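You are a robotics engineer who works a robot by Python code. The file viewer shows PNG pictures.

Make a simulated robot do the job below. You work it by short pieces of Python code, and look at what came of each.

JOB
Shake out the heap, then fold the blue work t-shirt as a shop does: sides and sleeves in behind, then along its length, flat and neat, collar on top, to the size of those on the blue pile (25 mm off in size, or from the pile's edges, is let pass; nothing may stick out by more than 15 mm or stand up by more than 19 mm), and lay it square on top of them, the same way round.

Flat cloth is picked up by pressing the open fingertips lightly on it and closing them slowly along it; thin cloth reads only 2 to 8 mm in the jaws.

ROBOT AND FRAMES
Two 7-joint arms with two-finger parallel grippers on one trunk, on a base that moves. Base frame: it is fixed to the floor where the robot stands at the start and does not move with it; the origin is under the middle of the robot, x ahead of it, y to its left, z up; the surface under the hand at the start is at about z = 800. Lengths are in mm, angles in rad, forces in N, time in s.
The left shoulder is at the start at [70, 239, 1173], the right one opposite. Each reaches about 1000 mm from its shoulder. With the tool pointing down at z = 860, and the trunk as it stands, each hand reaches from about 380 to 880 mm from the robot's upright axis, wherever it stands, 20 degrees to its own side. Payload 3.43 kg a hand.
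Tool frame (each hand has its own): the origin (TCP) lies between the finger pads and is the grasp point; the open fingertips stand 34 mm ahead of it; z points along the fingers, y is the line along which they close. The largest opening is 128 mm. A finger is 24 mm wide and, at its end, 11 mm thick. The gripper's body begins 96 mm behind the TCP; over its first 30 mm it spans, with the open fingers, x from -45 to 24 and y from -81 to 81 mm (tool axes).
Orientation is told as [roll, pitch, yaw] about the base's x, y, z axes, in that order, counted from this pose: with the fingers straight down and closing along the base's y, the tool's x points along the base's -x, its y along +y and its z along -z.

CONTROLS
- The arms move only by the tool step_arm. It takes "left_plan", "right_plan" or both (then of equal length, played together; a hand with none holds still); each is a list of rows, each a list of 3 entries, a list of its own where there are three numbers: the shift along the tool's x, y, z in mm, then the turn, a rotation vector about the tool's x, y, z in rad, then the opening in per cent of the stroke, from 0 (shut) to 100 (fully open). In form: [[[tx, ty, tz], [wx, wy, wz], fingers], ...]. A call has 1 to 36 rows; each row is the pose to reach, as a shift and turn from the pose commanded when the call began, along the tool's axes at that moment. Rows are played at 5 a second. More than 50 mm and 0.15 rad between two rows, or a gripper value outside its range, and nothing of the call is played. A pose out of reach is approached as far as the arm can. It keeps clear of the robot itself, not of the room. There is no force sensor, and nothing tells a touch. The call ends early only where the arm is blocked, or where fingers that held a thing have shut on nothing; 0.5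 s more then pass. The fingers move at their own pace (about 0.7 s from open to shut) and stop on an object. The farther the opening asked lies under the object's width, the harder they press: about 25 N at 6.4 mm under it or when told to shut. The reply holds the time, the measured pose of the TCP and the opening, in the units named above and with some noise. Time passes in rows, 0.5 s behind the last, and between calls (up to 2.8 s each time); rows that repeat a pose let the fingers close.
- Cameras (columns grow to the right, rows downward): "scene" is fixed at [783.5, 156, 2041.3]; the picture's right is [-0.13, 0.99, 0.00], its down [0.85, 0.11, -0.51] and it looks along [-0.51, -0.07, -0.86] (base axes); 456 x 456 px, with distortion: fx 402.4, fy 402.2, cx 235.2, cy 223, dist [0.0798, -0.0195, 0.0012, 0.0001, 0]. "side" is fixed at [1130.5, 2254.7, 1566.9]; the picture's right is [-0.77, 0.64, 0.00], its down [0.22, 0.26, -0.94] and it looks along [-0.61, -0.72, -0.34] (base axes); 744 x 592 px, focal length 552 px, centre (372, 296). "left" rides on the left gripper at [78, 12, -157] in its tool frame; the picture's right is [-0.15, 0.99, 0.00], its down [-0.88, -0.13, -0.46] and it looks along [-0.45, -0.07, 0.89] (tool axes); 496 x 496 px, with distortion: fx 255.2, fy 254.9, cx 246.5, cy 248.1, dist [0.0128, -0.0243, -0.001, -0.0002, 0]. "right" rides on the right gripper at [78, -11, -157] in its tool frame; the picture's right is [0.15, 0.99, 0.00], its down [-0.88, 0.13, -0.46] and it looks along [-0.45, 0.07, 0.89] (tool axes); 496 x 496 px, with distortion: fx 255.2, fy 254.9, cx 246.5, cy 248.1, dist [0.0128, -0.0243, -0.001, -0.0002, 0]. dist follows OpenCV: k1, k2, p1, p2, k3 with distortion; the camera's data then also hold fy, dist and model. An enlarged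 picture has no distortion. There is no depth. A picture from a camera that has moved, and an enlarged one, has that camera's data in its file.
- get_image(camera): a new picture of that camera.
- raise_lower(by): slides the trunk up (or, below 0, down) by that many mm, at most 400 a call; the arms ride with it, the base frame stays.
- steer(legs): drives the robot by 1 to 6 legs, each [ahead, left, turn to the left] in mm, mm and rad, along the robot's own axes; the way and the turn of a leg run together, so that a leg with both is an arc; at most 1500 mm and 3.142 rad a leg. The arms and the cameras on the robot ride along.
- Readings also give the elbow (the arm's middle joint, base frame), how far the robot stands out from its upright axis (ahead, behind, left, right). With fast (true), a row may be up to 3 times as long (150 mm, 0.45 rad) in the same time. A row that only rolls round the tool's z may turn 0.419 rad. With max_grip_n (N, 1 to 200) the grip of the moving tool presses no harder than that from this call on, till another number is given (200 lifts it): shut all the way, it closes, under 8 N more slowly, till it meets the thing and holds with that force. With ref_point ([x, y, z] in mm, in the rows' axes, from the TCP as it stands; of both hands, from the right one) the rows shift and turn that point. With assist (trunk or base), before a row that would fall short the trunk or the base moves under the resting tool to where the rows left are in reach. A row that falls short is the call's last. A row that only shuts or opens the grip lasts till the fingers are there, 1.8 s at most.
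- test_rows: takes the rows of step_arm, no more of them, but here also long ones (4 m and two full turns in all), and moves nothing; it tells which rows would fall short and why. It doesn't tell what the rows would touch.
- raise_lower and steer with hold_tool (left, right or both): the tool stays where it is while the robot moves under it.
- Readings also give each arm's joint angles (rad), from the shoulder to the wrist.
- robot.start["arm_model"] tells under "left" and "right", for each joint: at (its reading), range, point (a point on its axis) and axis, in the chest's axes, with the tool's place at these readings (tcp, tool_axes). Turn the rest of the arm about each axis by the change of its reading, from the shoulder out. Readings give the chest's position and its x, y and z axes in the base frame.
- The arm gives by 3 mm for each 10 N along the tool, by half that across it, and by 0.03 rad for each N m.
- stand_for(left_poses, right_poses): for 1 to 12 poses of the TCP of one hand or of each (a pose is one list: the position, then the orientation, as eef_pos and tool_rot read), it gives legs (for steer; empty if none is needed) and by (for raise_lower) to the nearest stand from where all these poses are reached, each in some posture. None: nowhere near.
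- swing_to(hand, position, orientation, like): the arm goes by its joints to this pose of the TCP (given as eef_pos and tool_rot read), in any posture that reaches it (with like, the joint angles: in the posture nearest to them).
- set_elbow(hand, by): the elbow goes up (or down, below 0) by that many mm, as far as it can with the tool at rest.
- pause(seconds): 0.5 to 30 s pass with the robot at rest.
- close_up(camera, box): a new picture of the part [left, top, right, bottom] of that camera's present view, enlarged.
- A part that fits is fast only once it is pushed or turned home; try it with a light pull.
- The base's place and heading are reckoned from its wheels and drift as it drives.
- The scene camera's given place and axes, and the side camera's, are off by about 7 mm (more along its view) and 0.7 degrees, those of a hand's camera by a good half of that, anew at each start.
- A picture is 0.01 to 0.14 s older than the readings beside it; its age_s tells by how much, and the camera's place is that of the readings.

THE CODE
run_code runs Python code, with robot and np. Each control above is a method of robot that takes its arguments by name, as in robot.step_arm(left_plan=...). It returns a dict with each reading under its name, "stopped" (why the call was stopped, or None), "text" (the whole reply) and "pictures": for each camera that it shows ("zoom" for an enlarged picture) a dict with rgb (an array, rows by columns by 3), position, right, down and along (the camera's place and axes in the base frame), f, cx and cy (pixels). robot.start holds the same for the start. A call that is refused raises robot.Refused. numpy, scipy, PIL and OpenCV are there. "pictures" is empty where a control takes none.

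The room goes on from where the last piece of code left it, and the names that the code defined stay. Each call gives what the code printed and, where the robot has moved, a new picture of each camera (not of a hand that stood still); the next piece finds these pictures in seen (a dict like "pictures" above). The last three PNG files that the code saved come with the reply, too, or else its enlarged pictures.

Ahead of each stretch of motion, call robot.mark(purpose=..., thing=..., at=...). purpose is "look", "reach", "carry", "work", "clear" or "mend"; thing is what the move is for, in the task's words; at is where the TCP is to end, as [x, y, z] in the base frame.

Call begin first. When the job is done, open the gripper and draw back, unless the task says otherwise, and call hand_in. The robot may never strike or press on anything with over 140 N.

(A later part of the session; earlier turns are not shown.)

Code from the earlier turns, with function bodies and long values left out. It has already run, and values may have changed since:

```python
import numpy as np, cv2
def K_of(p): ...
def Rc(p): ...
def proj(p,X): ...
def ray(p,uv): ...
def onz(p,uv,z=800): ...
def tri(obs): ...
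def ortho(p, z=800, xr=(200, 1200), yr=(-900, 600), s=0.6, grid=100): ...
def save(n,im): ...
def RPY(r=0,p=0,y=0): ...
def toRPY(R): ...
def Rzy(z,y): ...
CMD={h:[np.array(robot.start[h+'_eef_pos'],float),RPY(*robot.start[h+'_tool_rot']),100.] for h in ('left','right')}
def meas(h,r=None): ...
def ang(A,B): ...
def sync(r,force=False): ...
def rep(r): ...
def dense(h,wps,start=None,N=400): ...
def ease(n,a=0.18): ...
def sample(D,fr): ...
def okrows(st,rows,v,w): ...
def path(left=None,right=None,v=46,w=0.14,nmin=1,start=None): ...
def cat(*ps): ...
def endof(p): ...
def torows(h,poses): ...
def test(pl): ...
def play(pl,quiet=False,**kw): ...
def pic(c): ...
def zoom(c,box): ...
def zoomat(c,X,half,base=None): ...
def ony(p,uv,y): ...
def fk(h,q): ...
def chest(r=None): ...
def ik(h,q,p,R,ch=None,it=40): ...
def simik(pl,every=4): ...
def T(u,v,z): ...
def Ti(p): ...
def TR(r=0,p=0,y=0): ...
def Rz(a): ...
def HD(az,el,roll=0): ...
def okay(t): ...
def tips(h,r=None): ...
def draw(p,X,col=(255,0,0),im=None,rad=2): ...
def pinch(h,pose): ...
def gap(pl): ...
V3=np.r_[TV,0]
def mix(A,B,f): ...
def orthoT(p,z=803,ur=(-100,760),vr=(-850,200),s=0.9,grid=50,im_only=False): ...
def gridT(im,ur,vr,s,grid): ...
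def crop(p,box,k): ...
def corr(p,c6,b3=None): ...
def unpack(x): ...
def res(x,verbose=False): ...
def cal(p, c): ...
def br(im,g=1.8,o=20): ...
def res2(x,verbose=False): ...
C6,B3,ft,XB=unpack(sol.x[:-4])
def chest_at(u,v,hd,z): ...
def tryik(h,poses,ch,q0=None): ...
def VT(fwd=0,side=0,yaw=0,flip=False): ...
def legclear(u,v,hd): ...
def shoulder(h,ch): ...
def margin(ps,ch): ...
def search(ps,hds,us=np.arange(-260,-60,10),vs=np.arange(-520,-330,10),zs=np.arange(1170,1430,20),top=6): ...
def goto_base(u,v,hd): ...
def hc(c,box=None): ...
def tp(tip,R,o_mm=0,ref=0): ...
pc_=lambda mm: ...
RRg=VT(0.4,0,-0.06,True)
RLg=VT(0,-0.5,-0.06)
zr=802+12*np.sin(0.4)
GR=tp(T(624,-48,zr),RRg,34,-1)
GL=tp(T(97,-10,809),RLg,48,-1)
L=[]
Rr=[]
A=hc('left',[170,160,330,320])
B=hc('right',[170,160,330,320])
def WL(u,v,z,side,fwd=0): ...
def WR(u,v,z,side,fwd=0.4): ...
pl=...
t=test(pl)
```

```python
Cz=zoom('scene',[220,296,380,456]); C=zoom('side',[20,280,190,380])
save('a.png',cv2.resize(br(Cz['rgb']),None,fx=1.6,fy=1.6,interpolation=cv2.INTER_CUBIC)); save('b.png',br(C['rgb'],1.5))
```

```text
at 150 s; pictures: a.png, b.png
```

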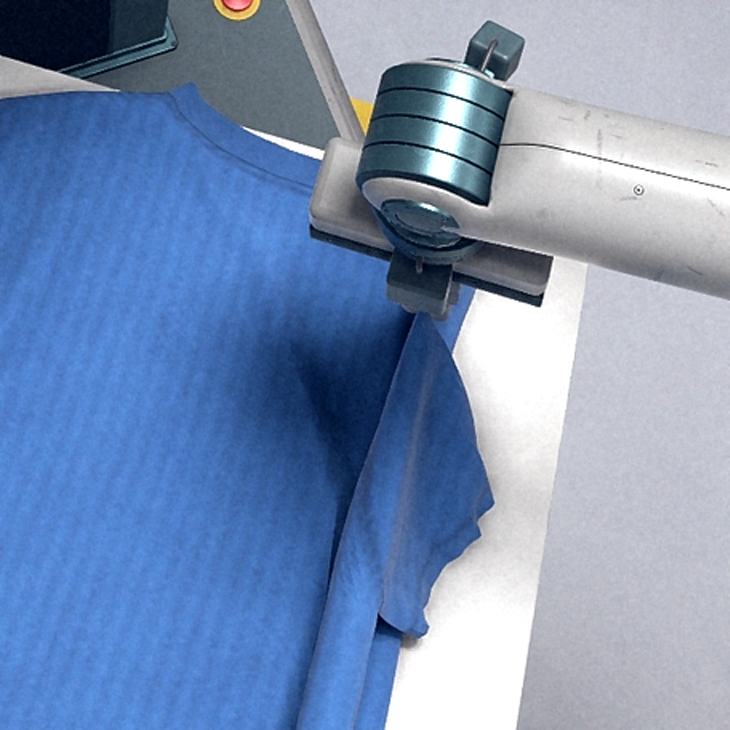

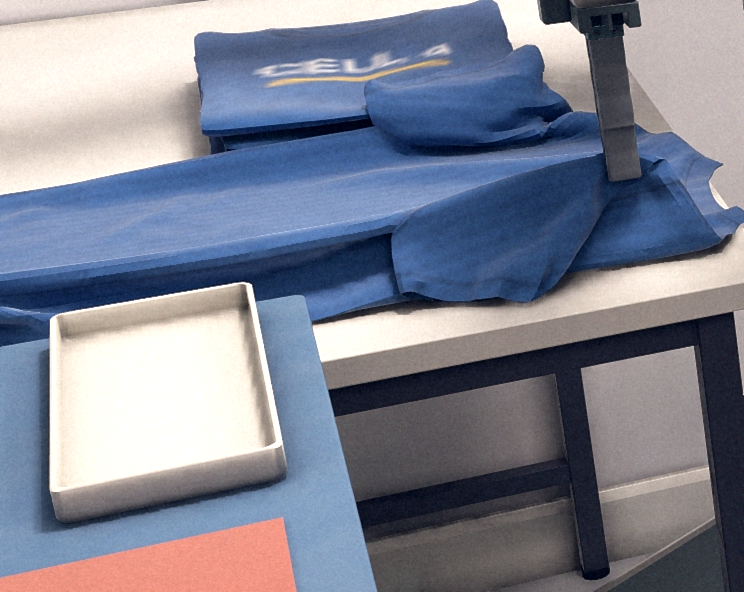

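```python
pa=path(left=[WL(89,-122,850,0.25,-0.25),WL(90,-137,822,0.3,-0.35)],right=[WR(622,-150,842,0.3),WR(620,-163,820,0.4)],v=20,w=0.1)
e=endof(pa)
pb={'left':[(e['left'][0],e['left'][1],pc_(24))]}
pc=path(left=[(e['left'][0]-45*e['left'][1][:,2],e['left'][1],pc_(26)),(T(150,-65,935),VT(-0.2,0,-0.06),pc_(40))],start=endof(pb),v=35)
pl=cat(pa,pb,pc); t=test(pl); simik({'left':pl['left']},4)
if okay(t):
    r=play(pa)
    robot.mark(purpose='reach',thing='left sleeve of the t-shirt',at=T(150,-65,935).tolist())
    r=play(cat(pb,pc))
    A=hc('left',[100,70,380,350]); C=zoom('side',[20,280,190,380])
    save('a.png',br(orthoT(A,z=810,ur=(-40,340),vr=(-260,40),s=2,grid=20),1.4)); save('b.png',br(C['rgb'],1.5))
```

```text
n 14 every row is in reach
left 0 err0 [1.51, 0.33, -2.04, 2.46, -1.96, 1.49, -1.61] elb [ 534.  616. 1231.] wr [ 502.  294. 1133.]
left 4 err0 [1.44, 0.13, -2.06, 2.19, -1.7, 1.55, -1.65] elb [ 580.  542. 1204.] wr [ 560.  226. 1084.]
left 8 err0 [1.47, 0.06, -2.0, 2.13, -1.58, 1.59, -1.65] elb [ 595.  515. 1215.] wr [ 581.  197. 1102.]
left 12 err0 [1.55, 0.4, -1.89, 2.19, -1.6, 1.45, -2.0] elb [ 518.  636. 1253.] wr [ 607.  322. 1164.]
left 13 err0 [1.55, 0.48, -1.88, 2.18, -1.59, 1.42, -2.11] elb [ 493.  660. 1255.] wr [ 613.  357. 1166.]
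t 152.0 stopped None
  left [505.3 294.  851.5] [0.31, 0.33, -0.12] open 5.0 q [1.4, 0.09, -2.07, 2.13, -1.68, 1.56, -1.65] elb [582.0, 527.0, 1188.0]
  right [1000.2  183.3  848.7] [-0.43, 0.36, 2.75] open 4.0 q [1.33, 0.71, -1.81, 1.65, -2.36, 0.92, 2.04] elb [818.0, -183.0, 1184.0]
t 154.6 stopped None
  left [567.2 367.8 934.1] [-0.0, 0.2, -0.22] open 40.9 q [1.55, 0.48, -1.87, 2.19, -1.6, 1.42, -2.1] elb [490.0, 661.0, 1255.0]
  right [1000.4  184.4  848.2] [-0.43, 0.36, 2.75] open 4.0 q [1.33, 0.7, -1.81, 1.65, -2.36, 0.92, 2.04] elb [818.0, -182.0, 1183.0]
at 155 s; pictures: scene, right, left, side, a.png, b.png
```

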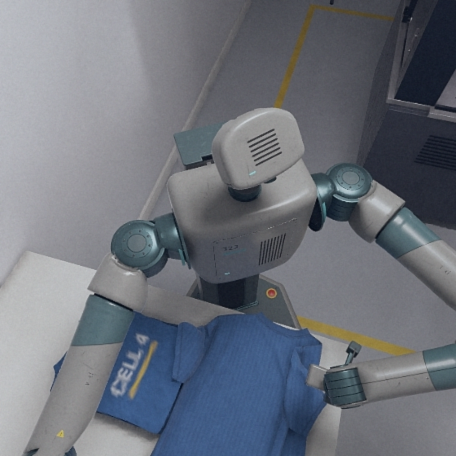

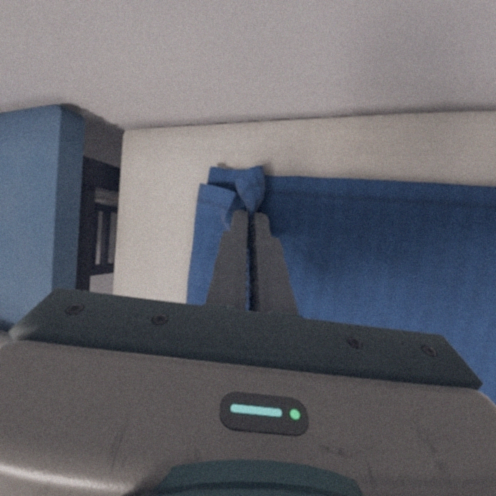

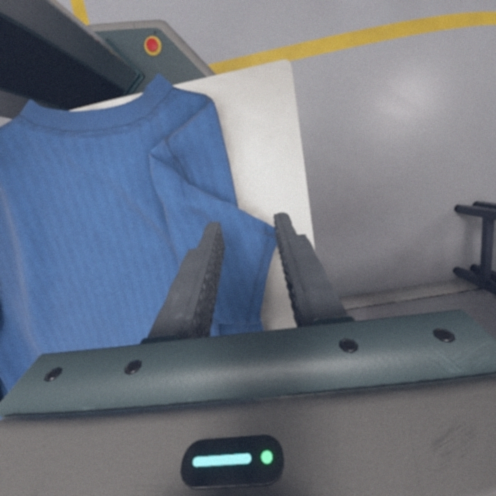

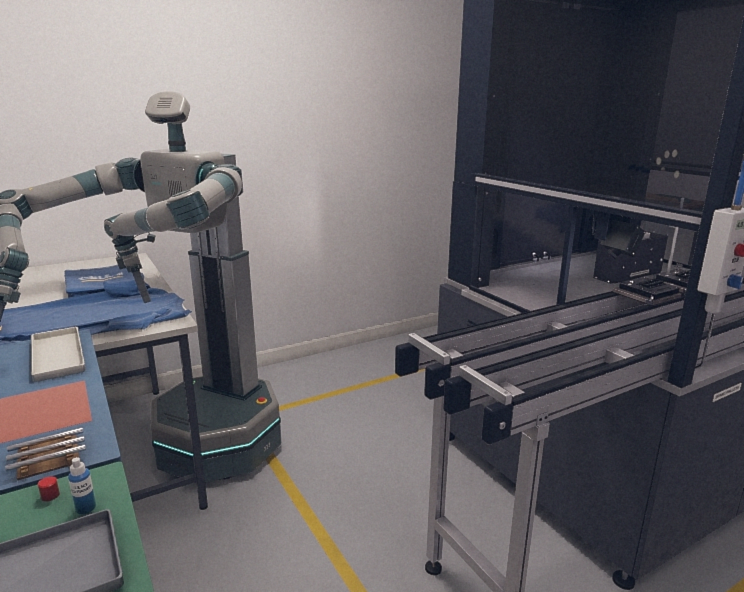

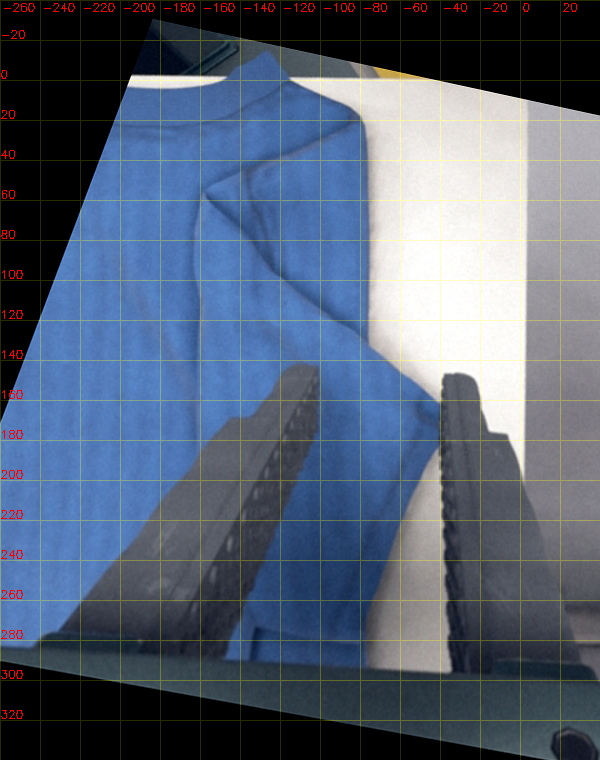

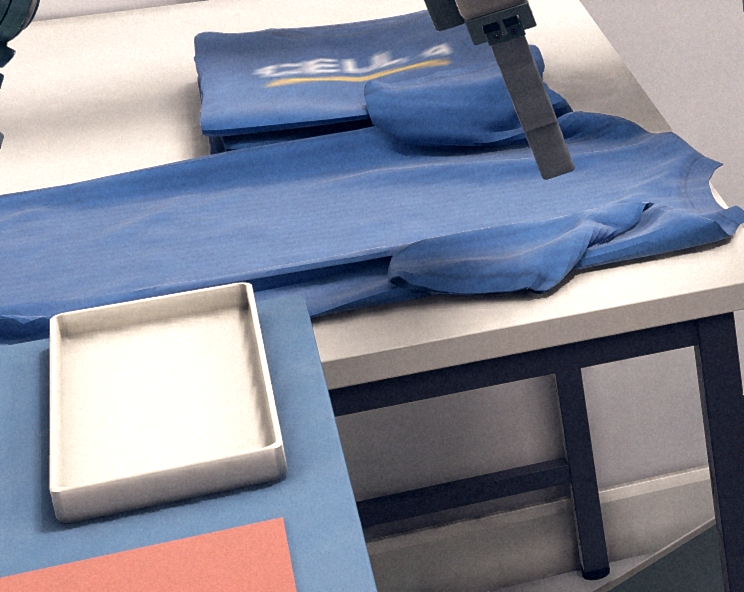

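```python
RLg=VT(-0.1,-0.12,-0.28); yv=RLg[:,1]*np.sign(RLg[:,1]@V3)
tip=T(186,-73,806.5)
G=tp(tip,RLg,36,-1)
pa=path(left=[(G+[0,0,25],RLg,pc_(36)),(G,RLg,pc_(36))],v=30,w=0.12)
L=[]
for ol,tl,zl in [(29,-0.12,806),(22,-0.12,805.5),(17,-0.12,805),(13,-0.12,804.5)]:
    R_=VT(-0.1,tl,-0.28); L.append((tp(T(186,-73,zl),R_,ol,-1),R_,pc_(ol)))
L.append((L[-1][0],L[-1][1],0))
pl=cat(pa,{'left':L}); t=test(pl)
if okay(t):
    robot.mark(purpose='reach',thing='left sleeve of the t-shirt',at=G.tolist())
    r=play(pl); print(meas('left')[0]-CMD['left'][0])
    A=hc('left',[150,140,350,340]); save('a.png',br(A['rgb'],1.4))
```

```text
n 10 every row is in reach
t 161.9 stopped None
  left [608.7 361.1 837.3] [-0.12, 0.1, -0.46] open 5.0 q [1.38, 0.47, -1.92, 1.99, -1.75, 1.25, -2.48] elb [487.0, 654.0, 1189.0]
  right [1000.1  184.7  848.4] [-0.43, 0.36, 2.76] open 4.0 q [1.33, 0.7, -1.81, 1.65, -2.36, 0.92, 2.04] elb [818.0, -182.0, 1183.0]
[-0.4 -0.4 -0. ]
at 162 s; pictures: scene, left, side, a.png
```

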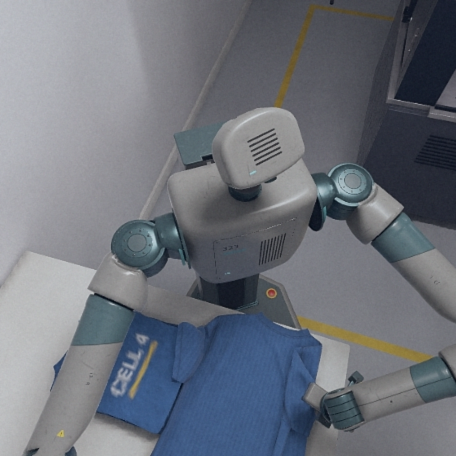

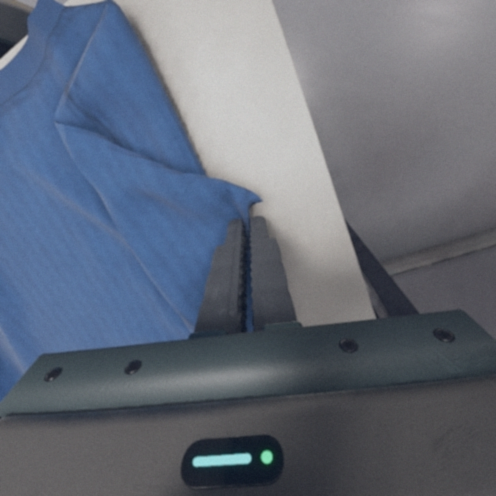

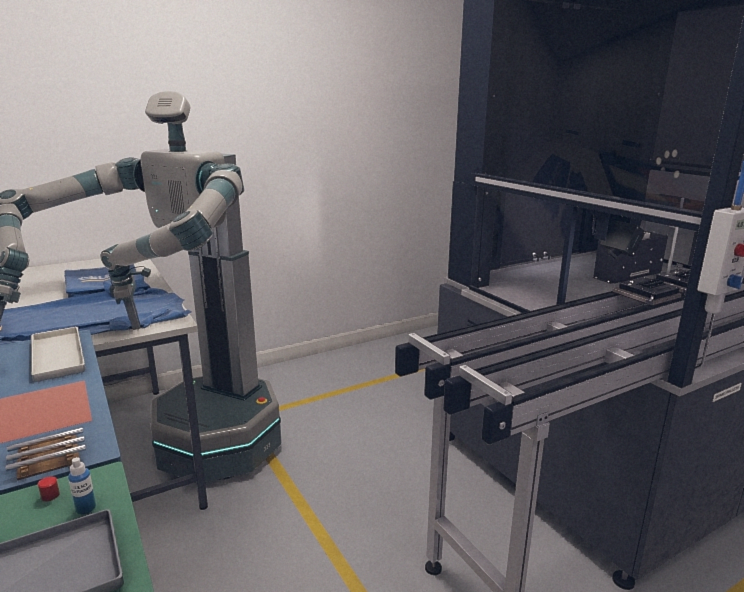

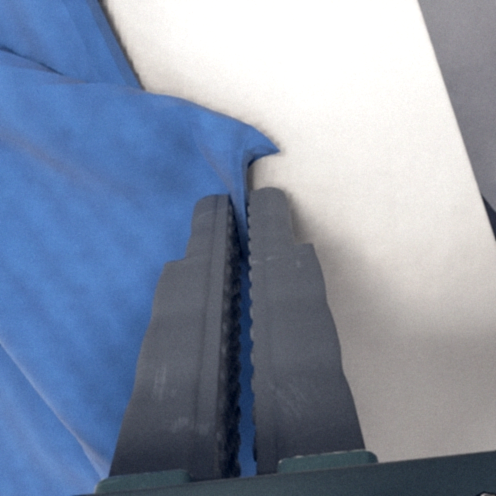

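```python
def WL(u,v,z,side,fwd=0,yaw=-0.06): R_=VT(fwd,side,yaw); return (tp(T(u,v,z),R_),R_,0)
pl=path(left=[WL(187,-100,868,-0.1,-0.15,-0.2),WL(184,-160,918,0.05,-0.2,-0.05),WL(180,-220,895,0.25,-0.2,0.08),WL(177,-256,842,0.4,-0.2,0.15)],v=26,w=0.1)
t=test(pl)
if okay(t):
    robot.mark(purpose='work',thing='fold the left sleeve of the t-shirt in',at=pl['left'][-1][0].tolist())
    r=play(pl)
    Cz=zoom('scene',[200,296,360,456]); C=zoom('side',[0,270,200,390])
    save('a.png',cv2.resize(br(Cz['rgb']),None,fx=1.6,fy=1.6,interpolation=cv2.INTER_CUBIC)); save('b.png',br(C['rgb'],1.5))
```

```text
n 15 every row is in reach
t 165.5 stopped None
  left [568.9 161.4 871.6] [0.4, 0.19, 0.06] open 4.3 q [1.44, -0.26, -2.0, 1.84, -1.56, 1.6, -1.43] elb [626.9, 386.0, 1207.0]
  right [1000.4  184.5  848.3] [-0.43, 0.36, 2.76] open 4.0 q [1.33, 0.7, -1.81, 1.65, -2.37, 0.92, 2.04] elb [818.0, -181.0, 1183.0]
at 166 s; pictures: scene, left, side, a.png, b.png
```

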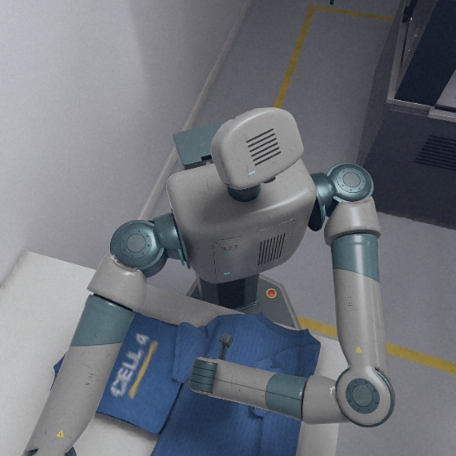

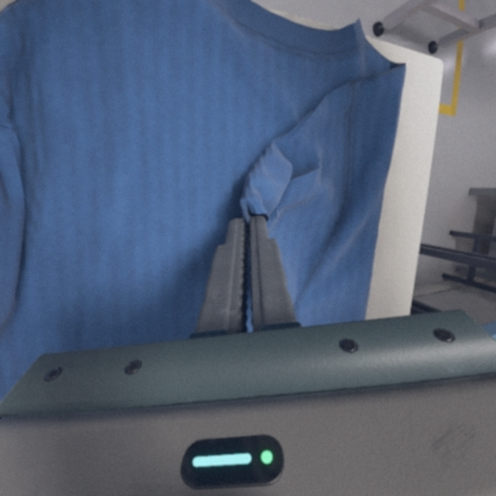

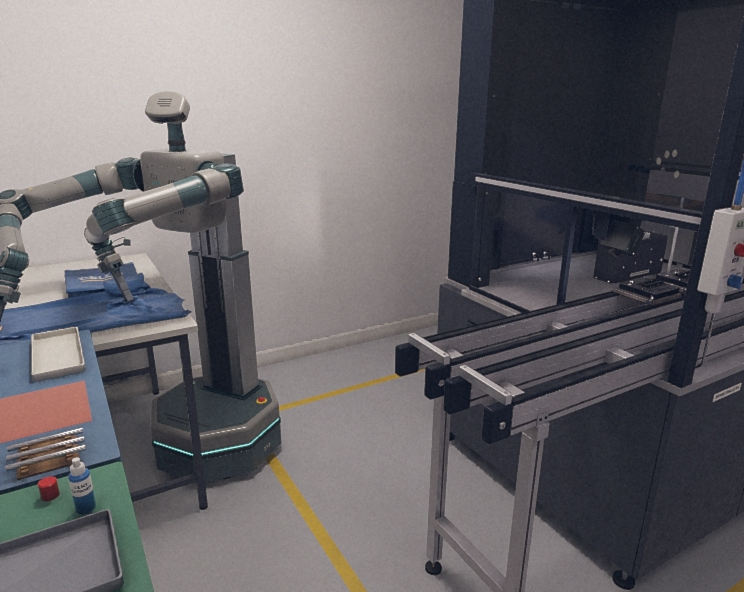

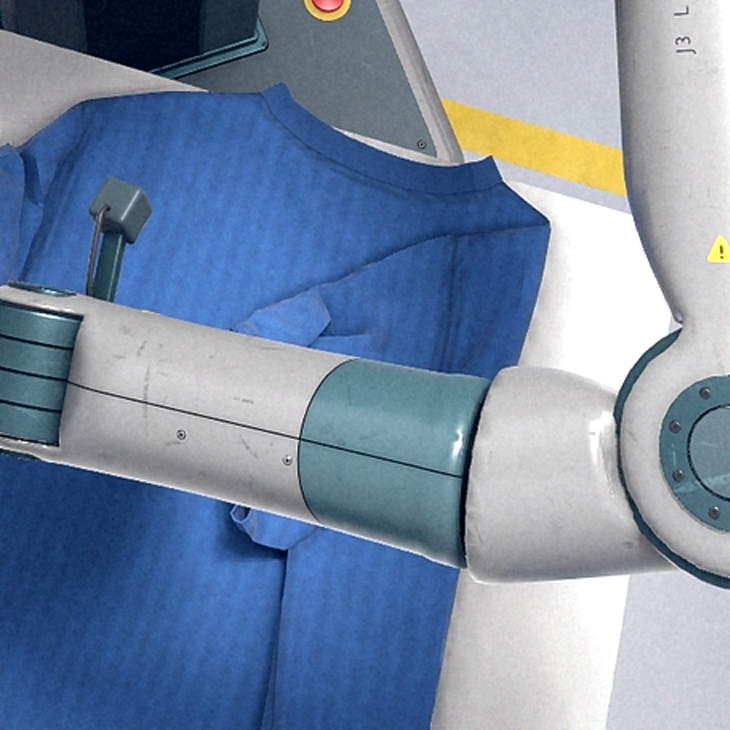

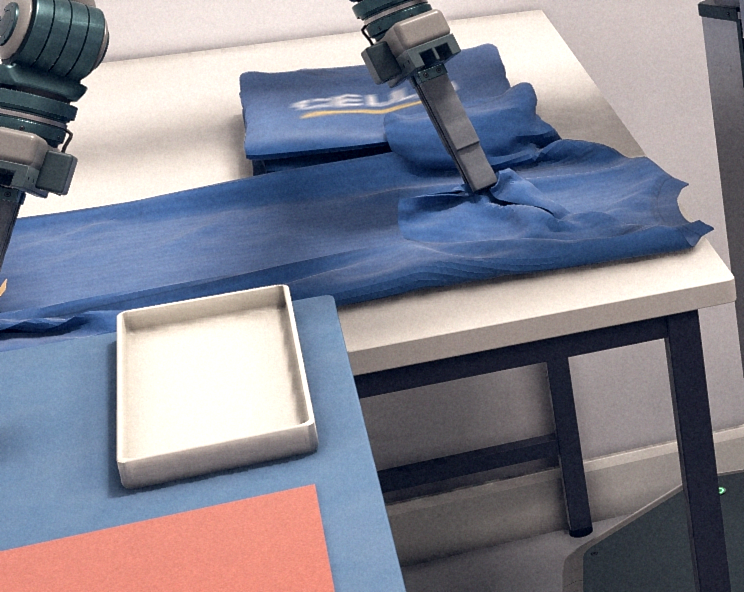

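```python
A=hc('left',[210,70,390,250]); C=zoom('side',[90,275,175,343]); B=hc('right',[130,120,350,340])
save('a.png',np.hstack([br(A['rgb'],1.5),br(B['rgb'])])); save('b.png',br(C['rgb'],1.7))
```

```text
at 166 s; pictures: a.png, b.png
```

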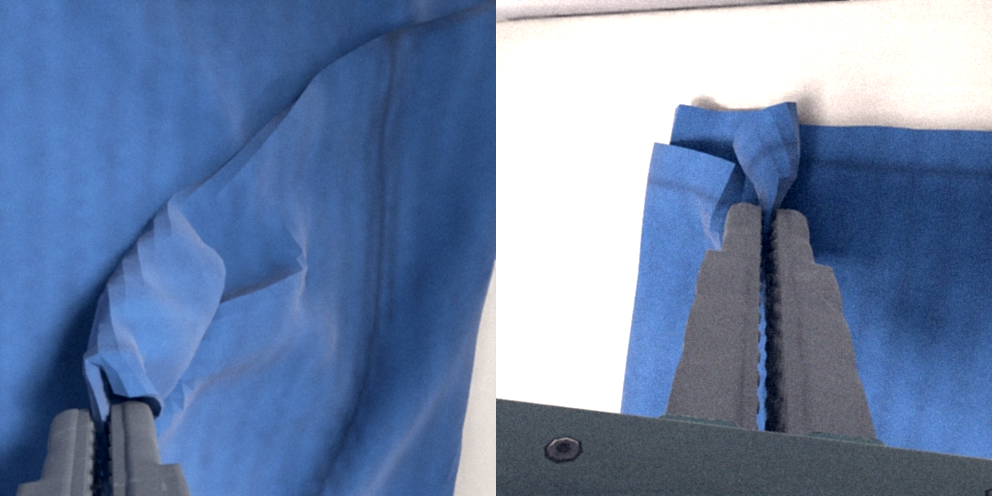

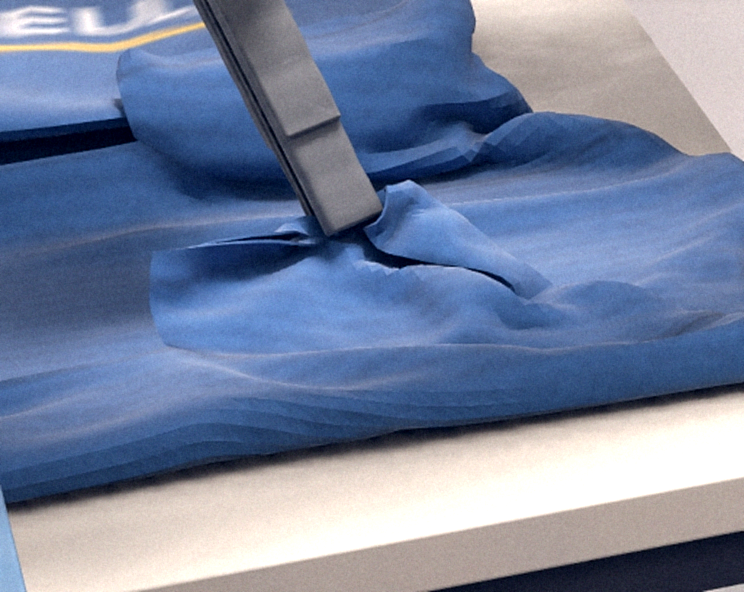

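```python
def O(w,mm): return (w[0],w[1],pc_(mm))
pa=path(left=[WL(172,-266,824,0.45,-0.2,0.15)],right=[WR(620,-165,817,0.45)],v=15,w=0.1)
e=endof(pa); pb={h:[O(e[h],22)] for h in e}
pc=path(left=[O(WL(166,-292,832,0.45,-0.2,0.15),24),O(WL(165,-305,880,0.35,-0.2,0.1),30),O(WL(170,-260,1010,0.0,-0.15,0.0),40)],
        right=[O(WR(619,-190,822,0.45),24),O(WR(612,-203,870,0.35),30),O(WR(560,-220,1010,0.0,0.25),40)],start=endof(pb),v=30)
pl=cat(pa,pb,pc); t=test(pl)
if okay(t):
    r=play(pa,quiet=True)
    robot.mark(purpose='clear',thing='left side of the t-shirt',at=pc['left'][-1][0].tolist())
    r=play(cat(pb,pc))
    A=hc('left',[90,60,400,370]); B=hc('right',[90,60,400,370]); C=zoom('side',[0,270,200,390])
    save('a.png',np.hstack([br(orthoT(A,z=808,ur=(-40,400),vr=(-480,0),s=1.5,grid=20),1.4),br(orthoT(B,z=808,ur=(290,730),vr=(-480,0),s=1.5,grid=20),1.6)])); save('b.png',br(C['rgb'],1.5))
```

```text
n 13 every row is in reach
t 174.7 stopped None
  left [ 559.6  170.7 1042.8] [0.0, 0.15, -0.17] open 39.4 q [1.61, 0.02, -1.58, 2.17, -1.41, 1.54, -1.6] elb [603.0, 502.0, 1288.0]
  right [ 939.2  148.9 1042.5] [0.0, 0.25, 2.92] open 38.8 q [1.73, 0.69, -1.8, 1.79, -1.73, 1.47, 1.78] elb [827.0, -170.0, 1321.0]
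at 175 s; pictures: scene, right, left, side, a.png, b.png
```

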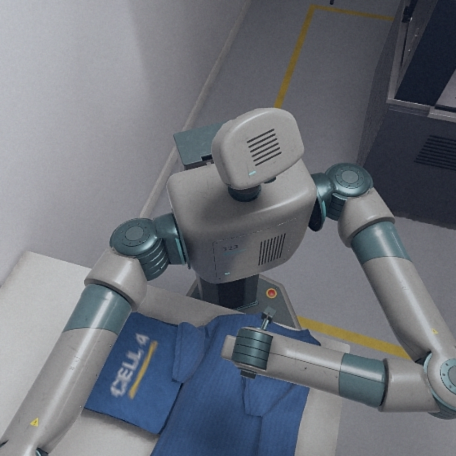

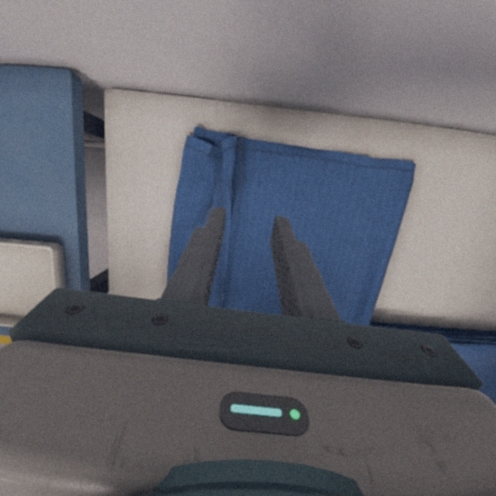

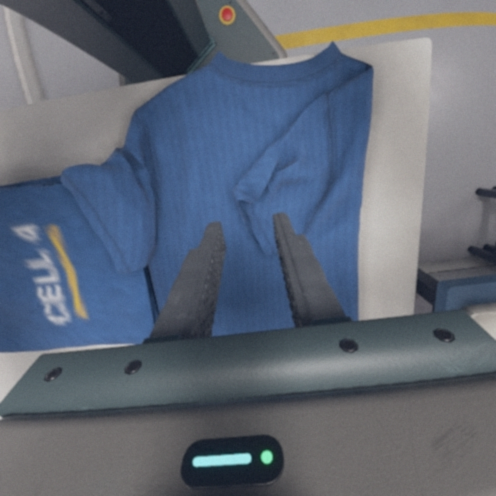

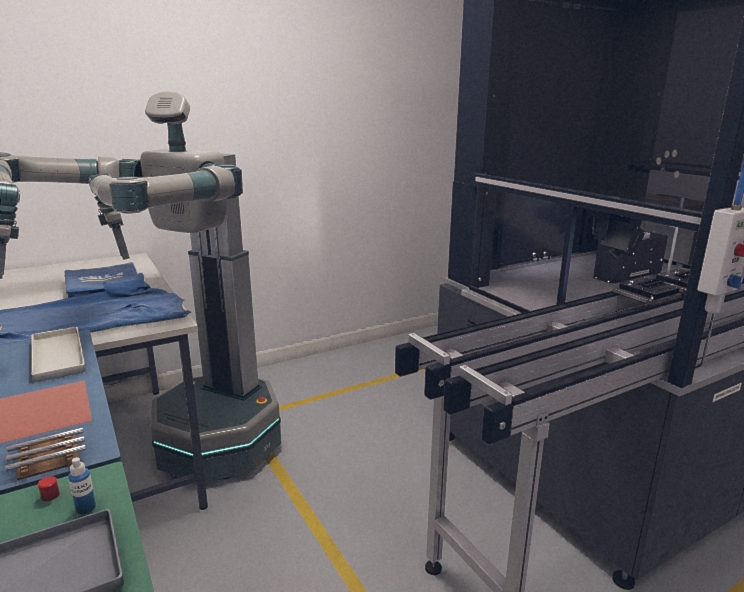

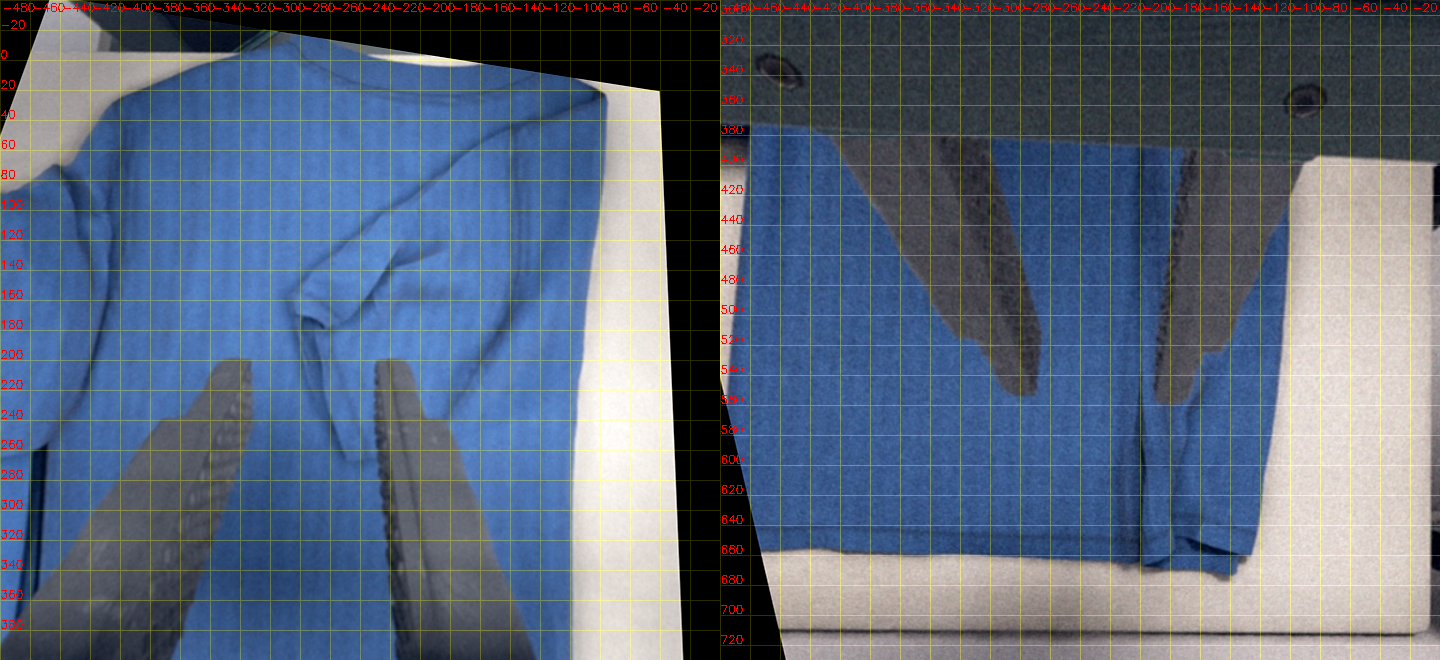

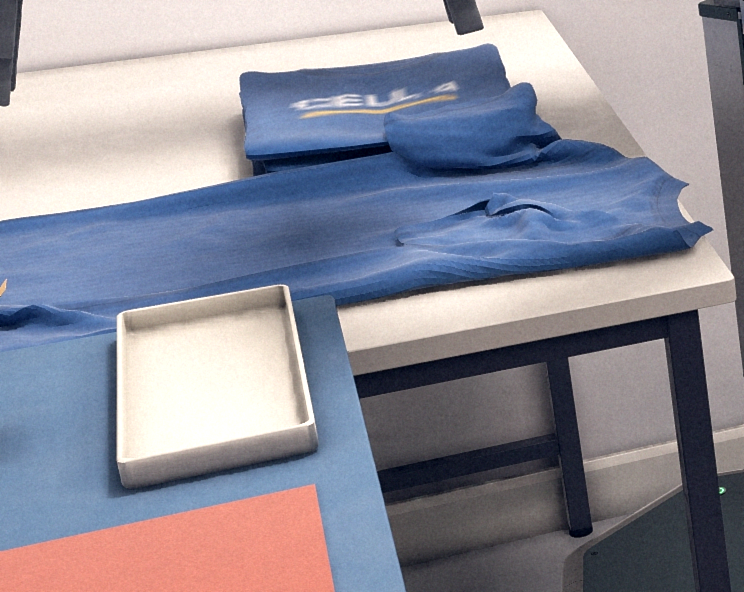

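```python
A=hc('left',[210,110,330,230]); C=corr(zoom('side',[95,278,178,344]),C6['side']); B=hc('right',[160,110,280,230]); C2=zoom('side',[0,300,83,366])
save('a.png',np.hstack([br(A['rgb'],1.5),br(B['rgb'],2.2)])); save('b.png',br(C['rgb'],1.7)); save('c.png',br(C2['rgb'],1.7))
```

```text
at 175 s; pictures: a.png, b.png, c.png
```

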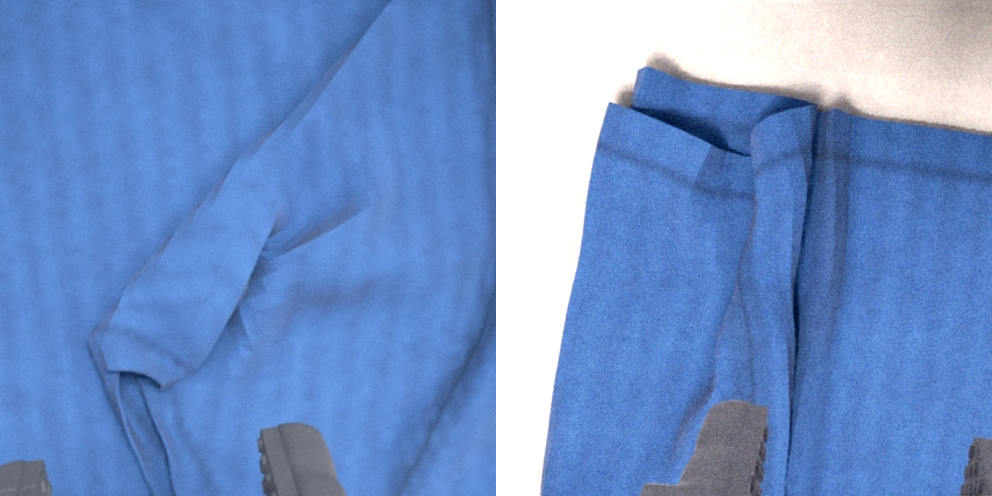

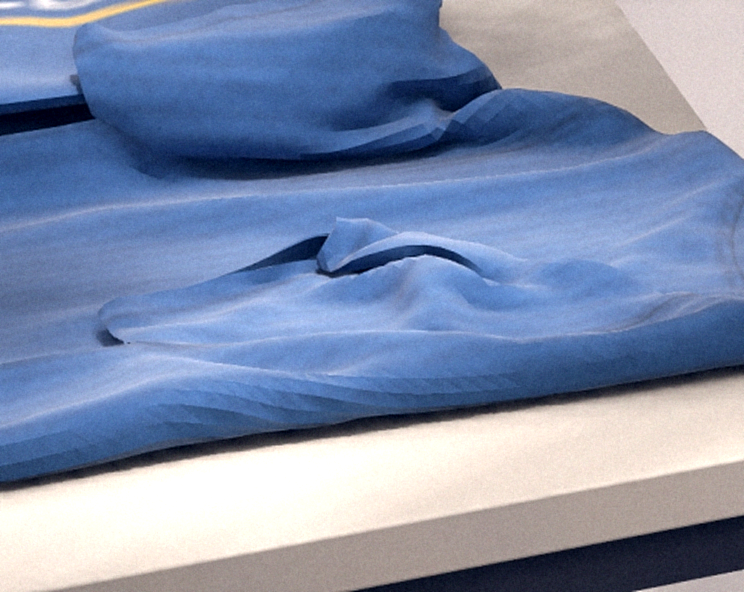

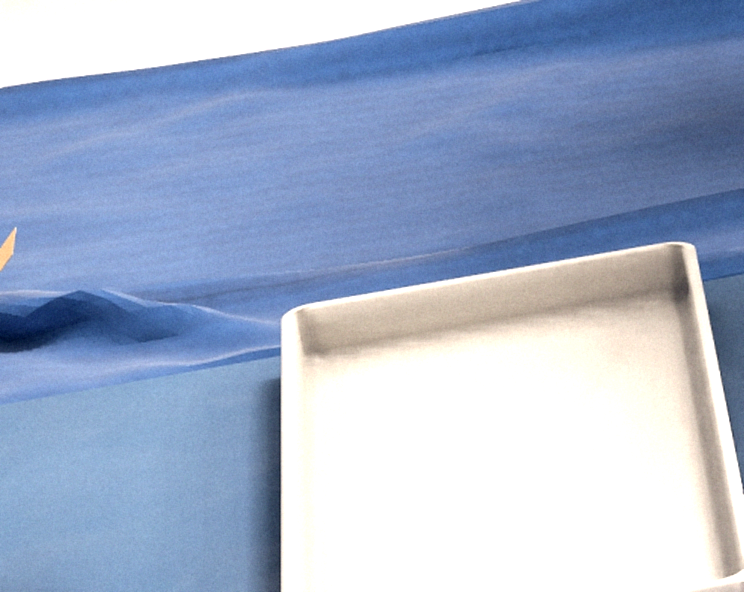

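```python
for nm,a,c in [('corner',(163,389),(318,266)),('top',(103,358),(337,218)),('mid edge',(245,285),(420,245)),('end',(277,205),(490,277))]:
    X,e=tri([(A,a),(C,c)]); print(nm,Ti(X),e)
print(Ti(onz(A,[(88,340),(240,160),(375,205),(150,495)],812)))
```

```text
corner [ 179.6 -263.2  805. ] [array([-0. , -0.8]), array([-0.9, -0.2])]
top [ 165.3 -283.   817.5] [array([-0. ,  4.6]), array([ 4. , -0.2])]
mid edge [ 144.  -228.5  818.8] [array([ 0. , -4.6]), array([-4.3,  0.1])]
end [ 119.9 -213.1  804.6] [array([-0. , -2.6]), array([-2.4,  0.1])]
[[ 157.  -287.6  812. ]
 [ 104.1 -225.   812. ]
 [ 125.8 -179.9  812. ]
 [ 218.4 -273.8  812. ]]
at 175 s; pictures: none, as the robot has not moved
```

```python
zr=12*np.sin(0.3)
pa=path(left=[WL(176,-247,860,0,-0.1,0.0),WL(173,-250,812,0,-0.1,0.0)],right=[WR(640,-184,860,0,0.3),WR(646,-184,809.5+zr,0,0.3)],v=40)
for h in pa: pa[h]=[(p,R,0) for p,R,o in pa[h]]
pb=path(left=[WL(145,-277,811.5,0,-0.1,0.0),WL(120,-302,812,0,-0.1,0.0)],right=[WR(645,-202,808+zr,0,0.3),WR(644,-220,807.5+zr,0,0.3)],start=endof(pa),v=13)
pc=path(left=[O(WL(114,-308,850,0,-0.1,0.0),0),O(WL(150,-290,990,0,-0.15,0.0),40)],right=[O(WR(640,-224,850,0,0.3),0),O(WR(570,-240,990,0,0.25),40)],start=endof(pb),v=40)
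pl=cat(pa,pb,pc); t=test(pl)
if okay(t):
    robot.mark(purpose='work',thing='smooth the folded left side of the t-shirt',at=pb['left'][-1][0].tolist())
    r=play(pl)
    A=hc('left',[90,60,400,370]); B=hc('right',[90,60,400,370]); C=zoom('side',[0,270,200,390])
    save('a.png',np.hstack([br(orthoT(A,z=808,ur=(-40,400),vr=(-480,0),s=1.5,grid=40),1.4),br(orthoT(B,z=808,ur=(290,730),vr=(-480,0),s=1.5,grid=40),1.6)])); save('b.png',br(C['rgb'],1.5))
```

```text
n 20 every row is in reach
t 180.0 stopped None
  left [ 535.   145.2 1022.6] [0.0, 0.15, -0.17] open 40.0 q [1.51, -0.04, -1.57, 2.2, -1.48, 1.6, -1.49] elb [613.0, 474.0, 1246.0]
  right [ 945.2  127.7 1022.1] [0.0, 0.25, 2.92] open 40.0 q [1.7, 0.73, -1.82, 1.8, -1.76, 1.44, 1.76] elb [825.0, -188.0, 1310.0]
at 180 s; pictures: scene, right, left, side, a.png, b.png
```

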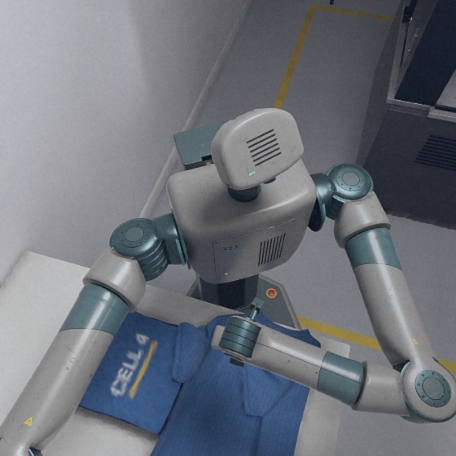

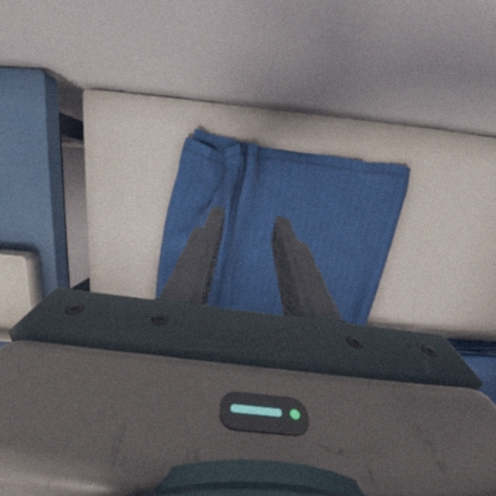

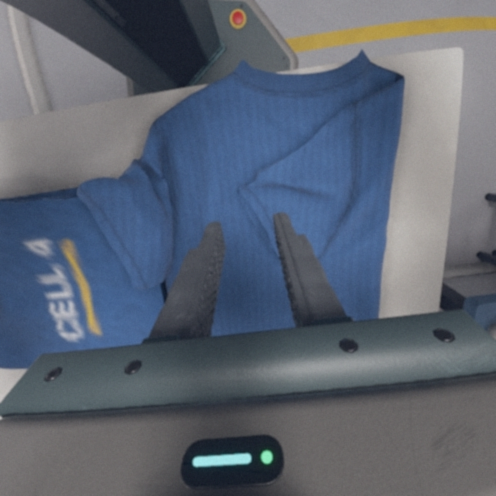

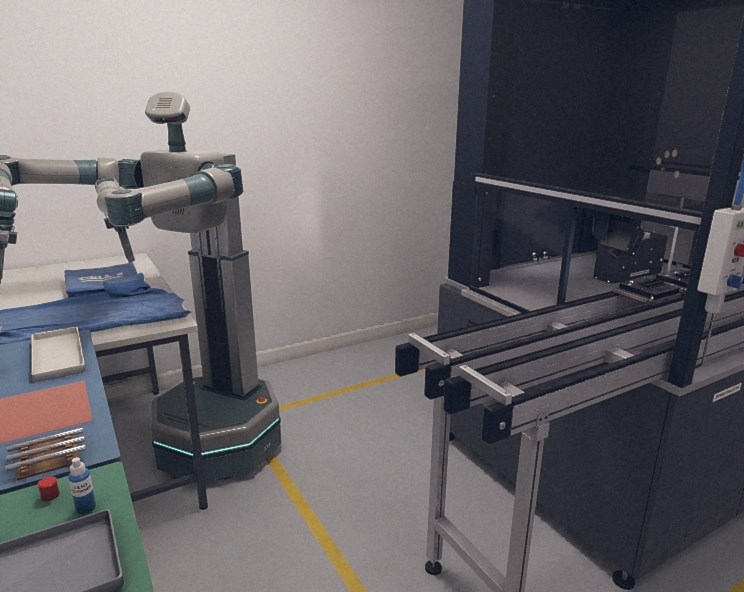

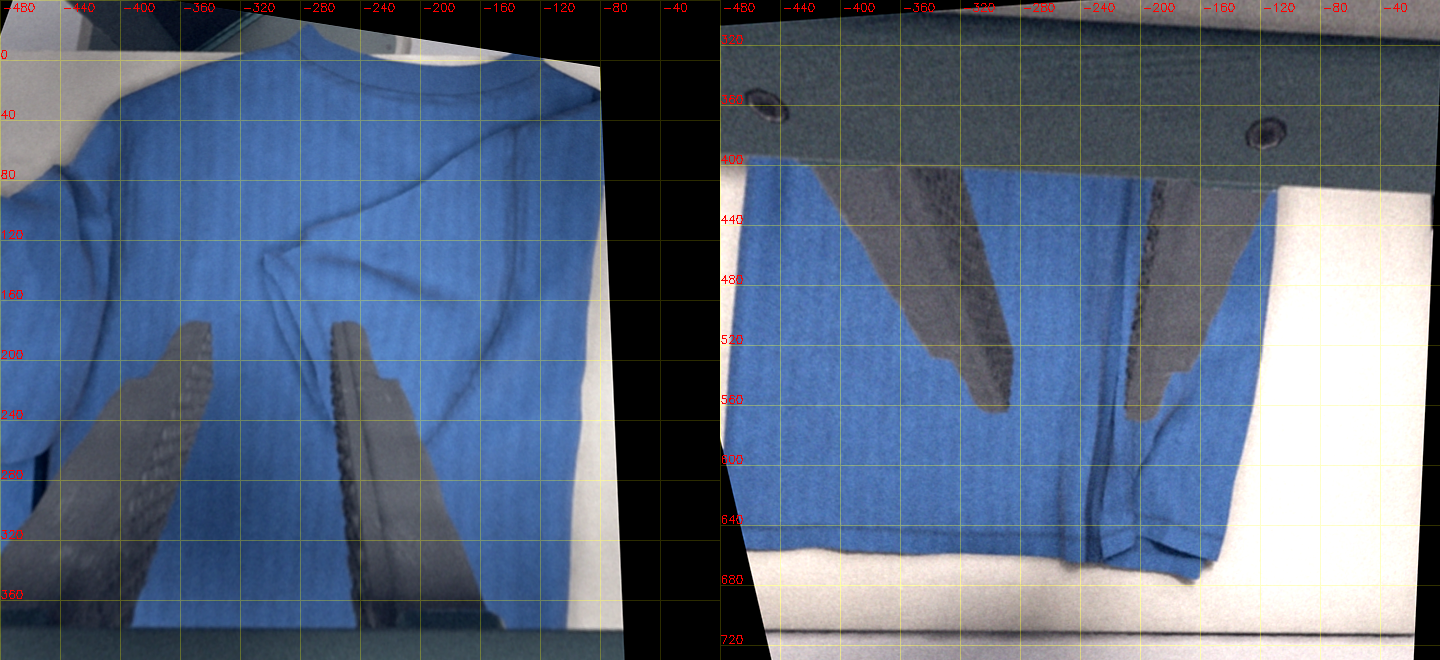

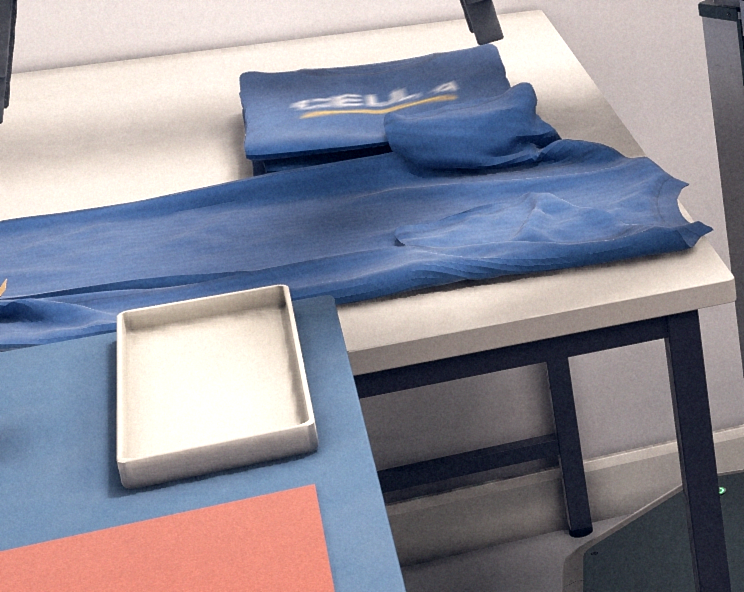

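```python
B=hc('right',[165,110,285,230]); B2=hc('right',[130,110,350,330]); C2=zoom('side',[0,285,100,365])
save('a.png',np.hstack([br(B['rgb'],2.2),br(B2['rgb'],2.2)])); save('c.png',br(C2['rgb'],1.7))
```

```text
at 180 s; pictures: a.png, c.png
```

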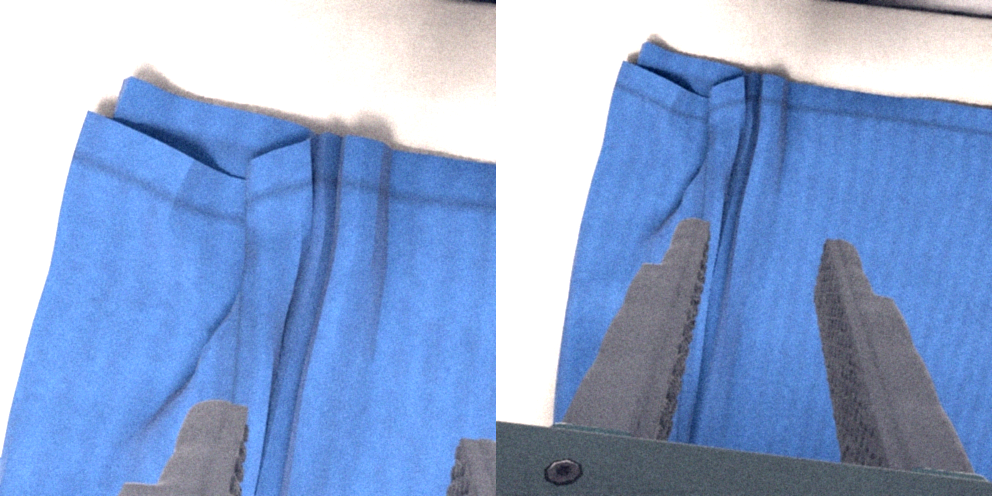

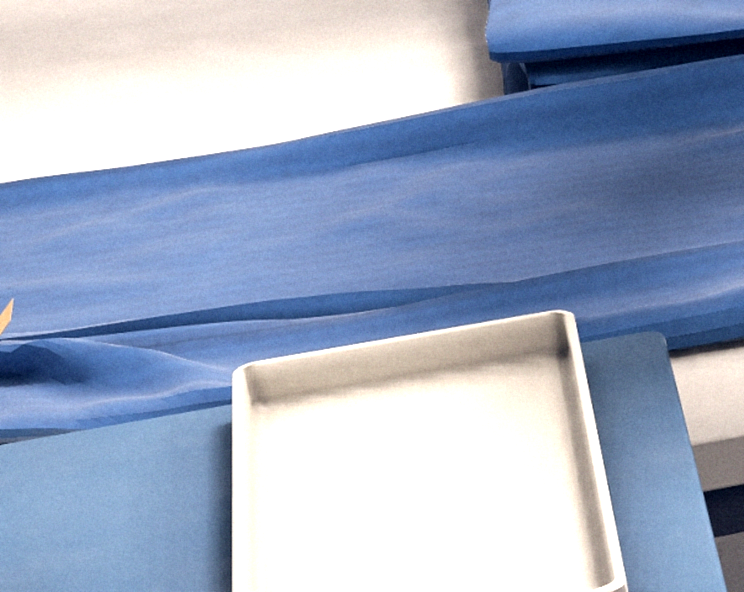

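```python
pa=path(right=[WR(636,-174,860,0,0.3),WR(642,-172,806.0+zr,0,0.3)],v=42)
pa['right']=[(p,R,0) for p,R,o in pa['right']]
pb=path(right=[WR(643,-139,806.0+zr,0,0.3)],start=endof(pa),v=10)
pc=path(right=[O(WR(640,-138,850,0,0.3),0),O(WR(570,-240,1000,0,0.25),40)],start=endof(pb),v=42)
pl=cat(pa,pb,pc); t=test(pl)
if okay(t):
    robot.mark(purpose='mend',thing='smooth the hem corner of the t-shirt',at=pb['right'][-1][0].tolist())
    r=play(pl)
    B=hc('right',[90,60,420,390]); B2=hc('right',[150,110,290,250]); C2=zoom('side',[0,285,100,365])
    save('a.png',np.hstack([cv2.resize(br(B2['rgb'],2.2),(660,660)),br(orthoT(B,z=808,ur=(290,730),vr=(-520,0),s=1.5,grid=40),1.6)])); save('c.png',br(C2['rgb'],1.7))
```

```text
n 18 every row is in reach
t 184.2 stopped None
  left [ 535.2  145.7 1022.5] [-0.0, 0.15, -0.17] open 40.0 q [1.51, -0.04, -1.57, 2.2, -1.48, 1.6, -1.49] elb [613.0, 474.0, 1246.0]
  right [ 944.9  128.5 1031.9] [-0.0, 0.25, 2.92] open 40.3 q [1.71, 0.73, -1.8, 1.81, -1.76, 1.45, 1.76] elb [824.0, -189.0, 1314.0]
at 184 s; pictures: scene, right, side, a.png, c.png
```

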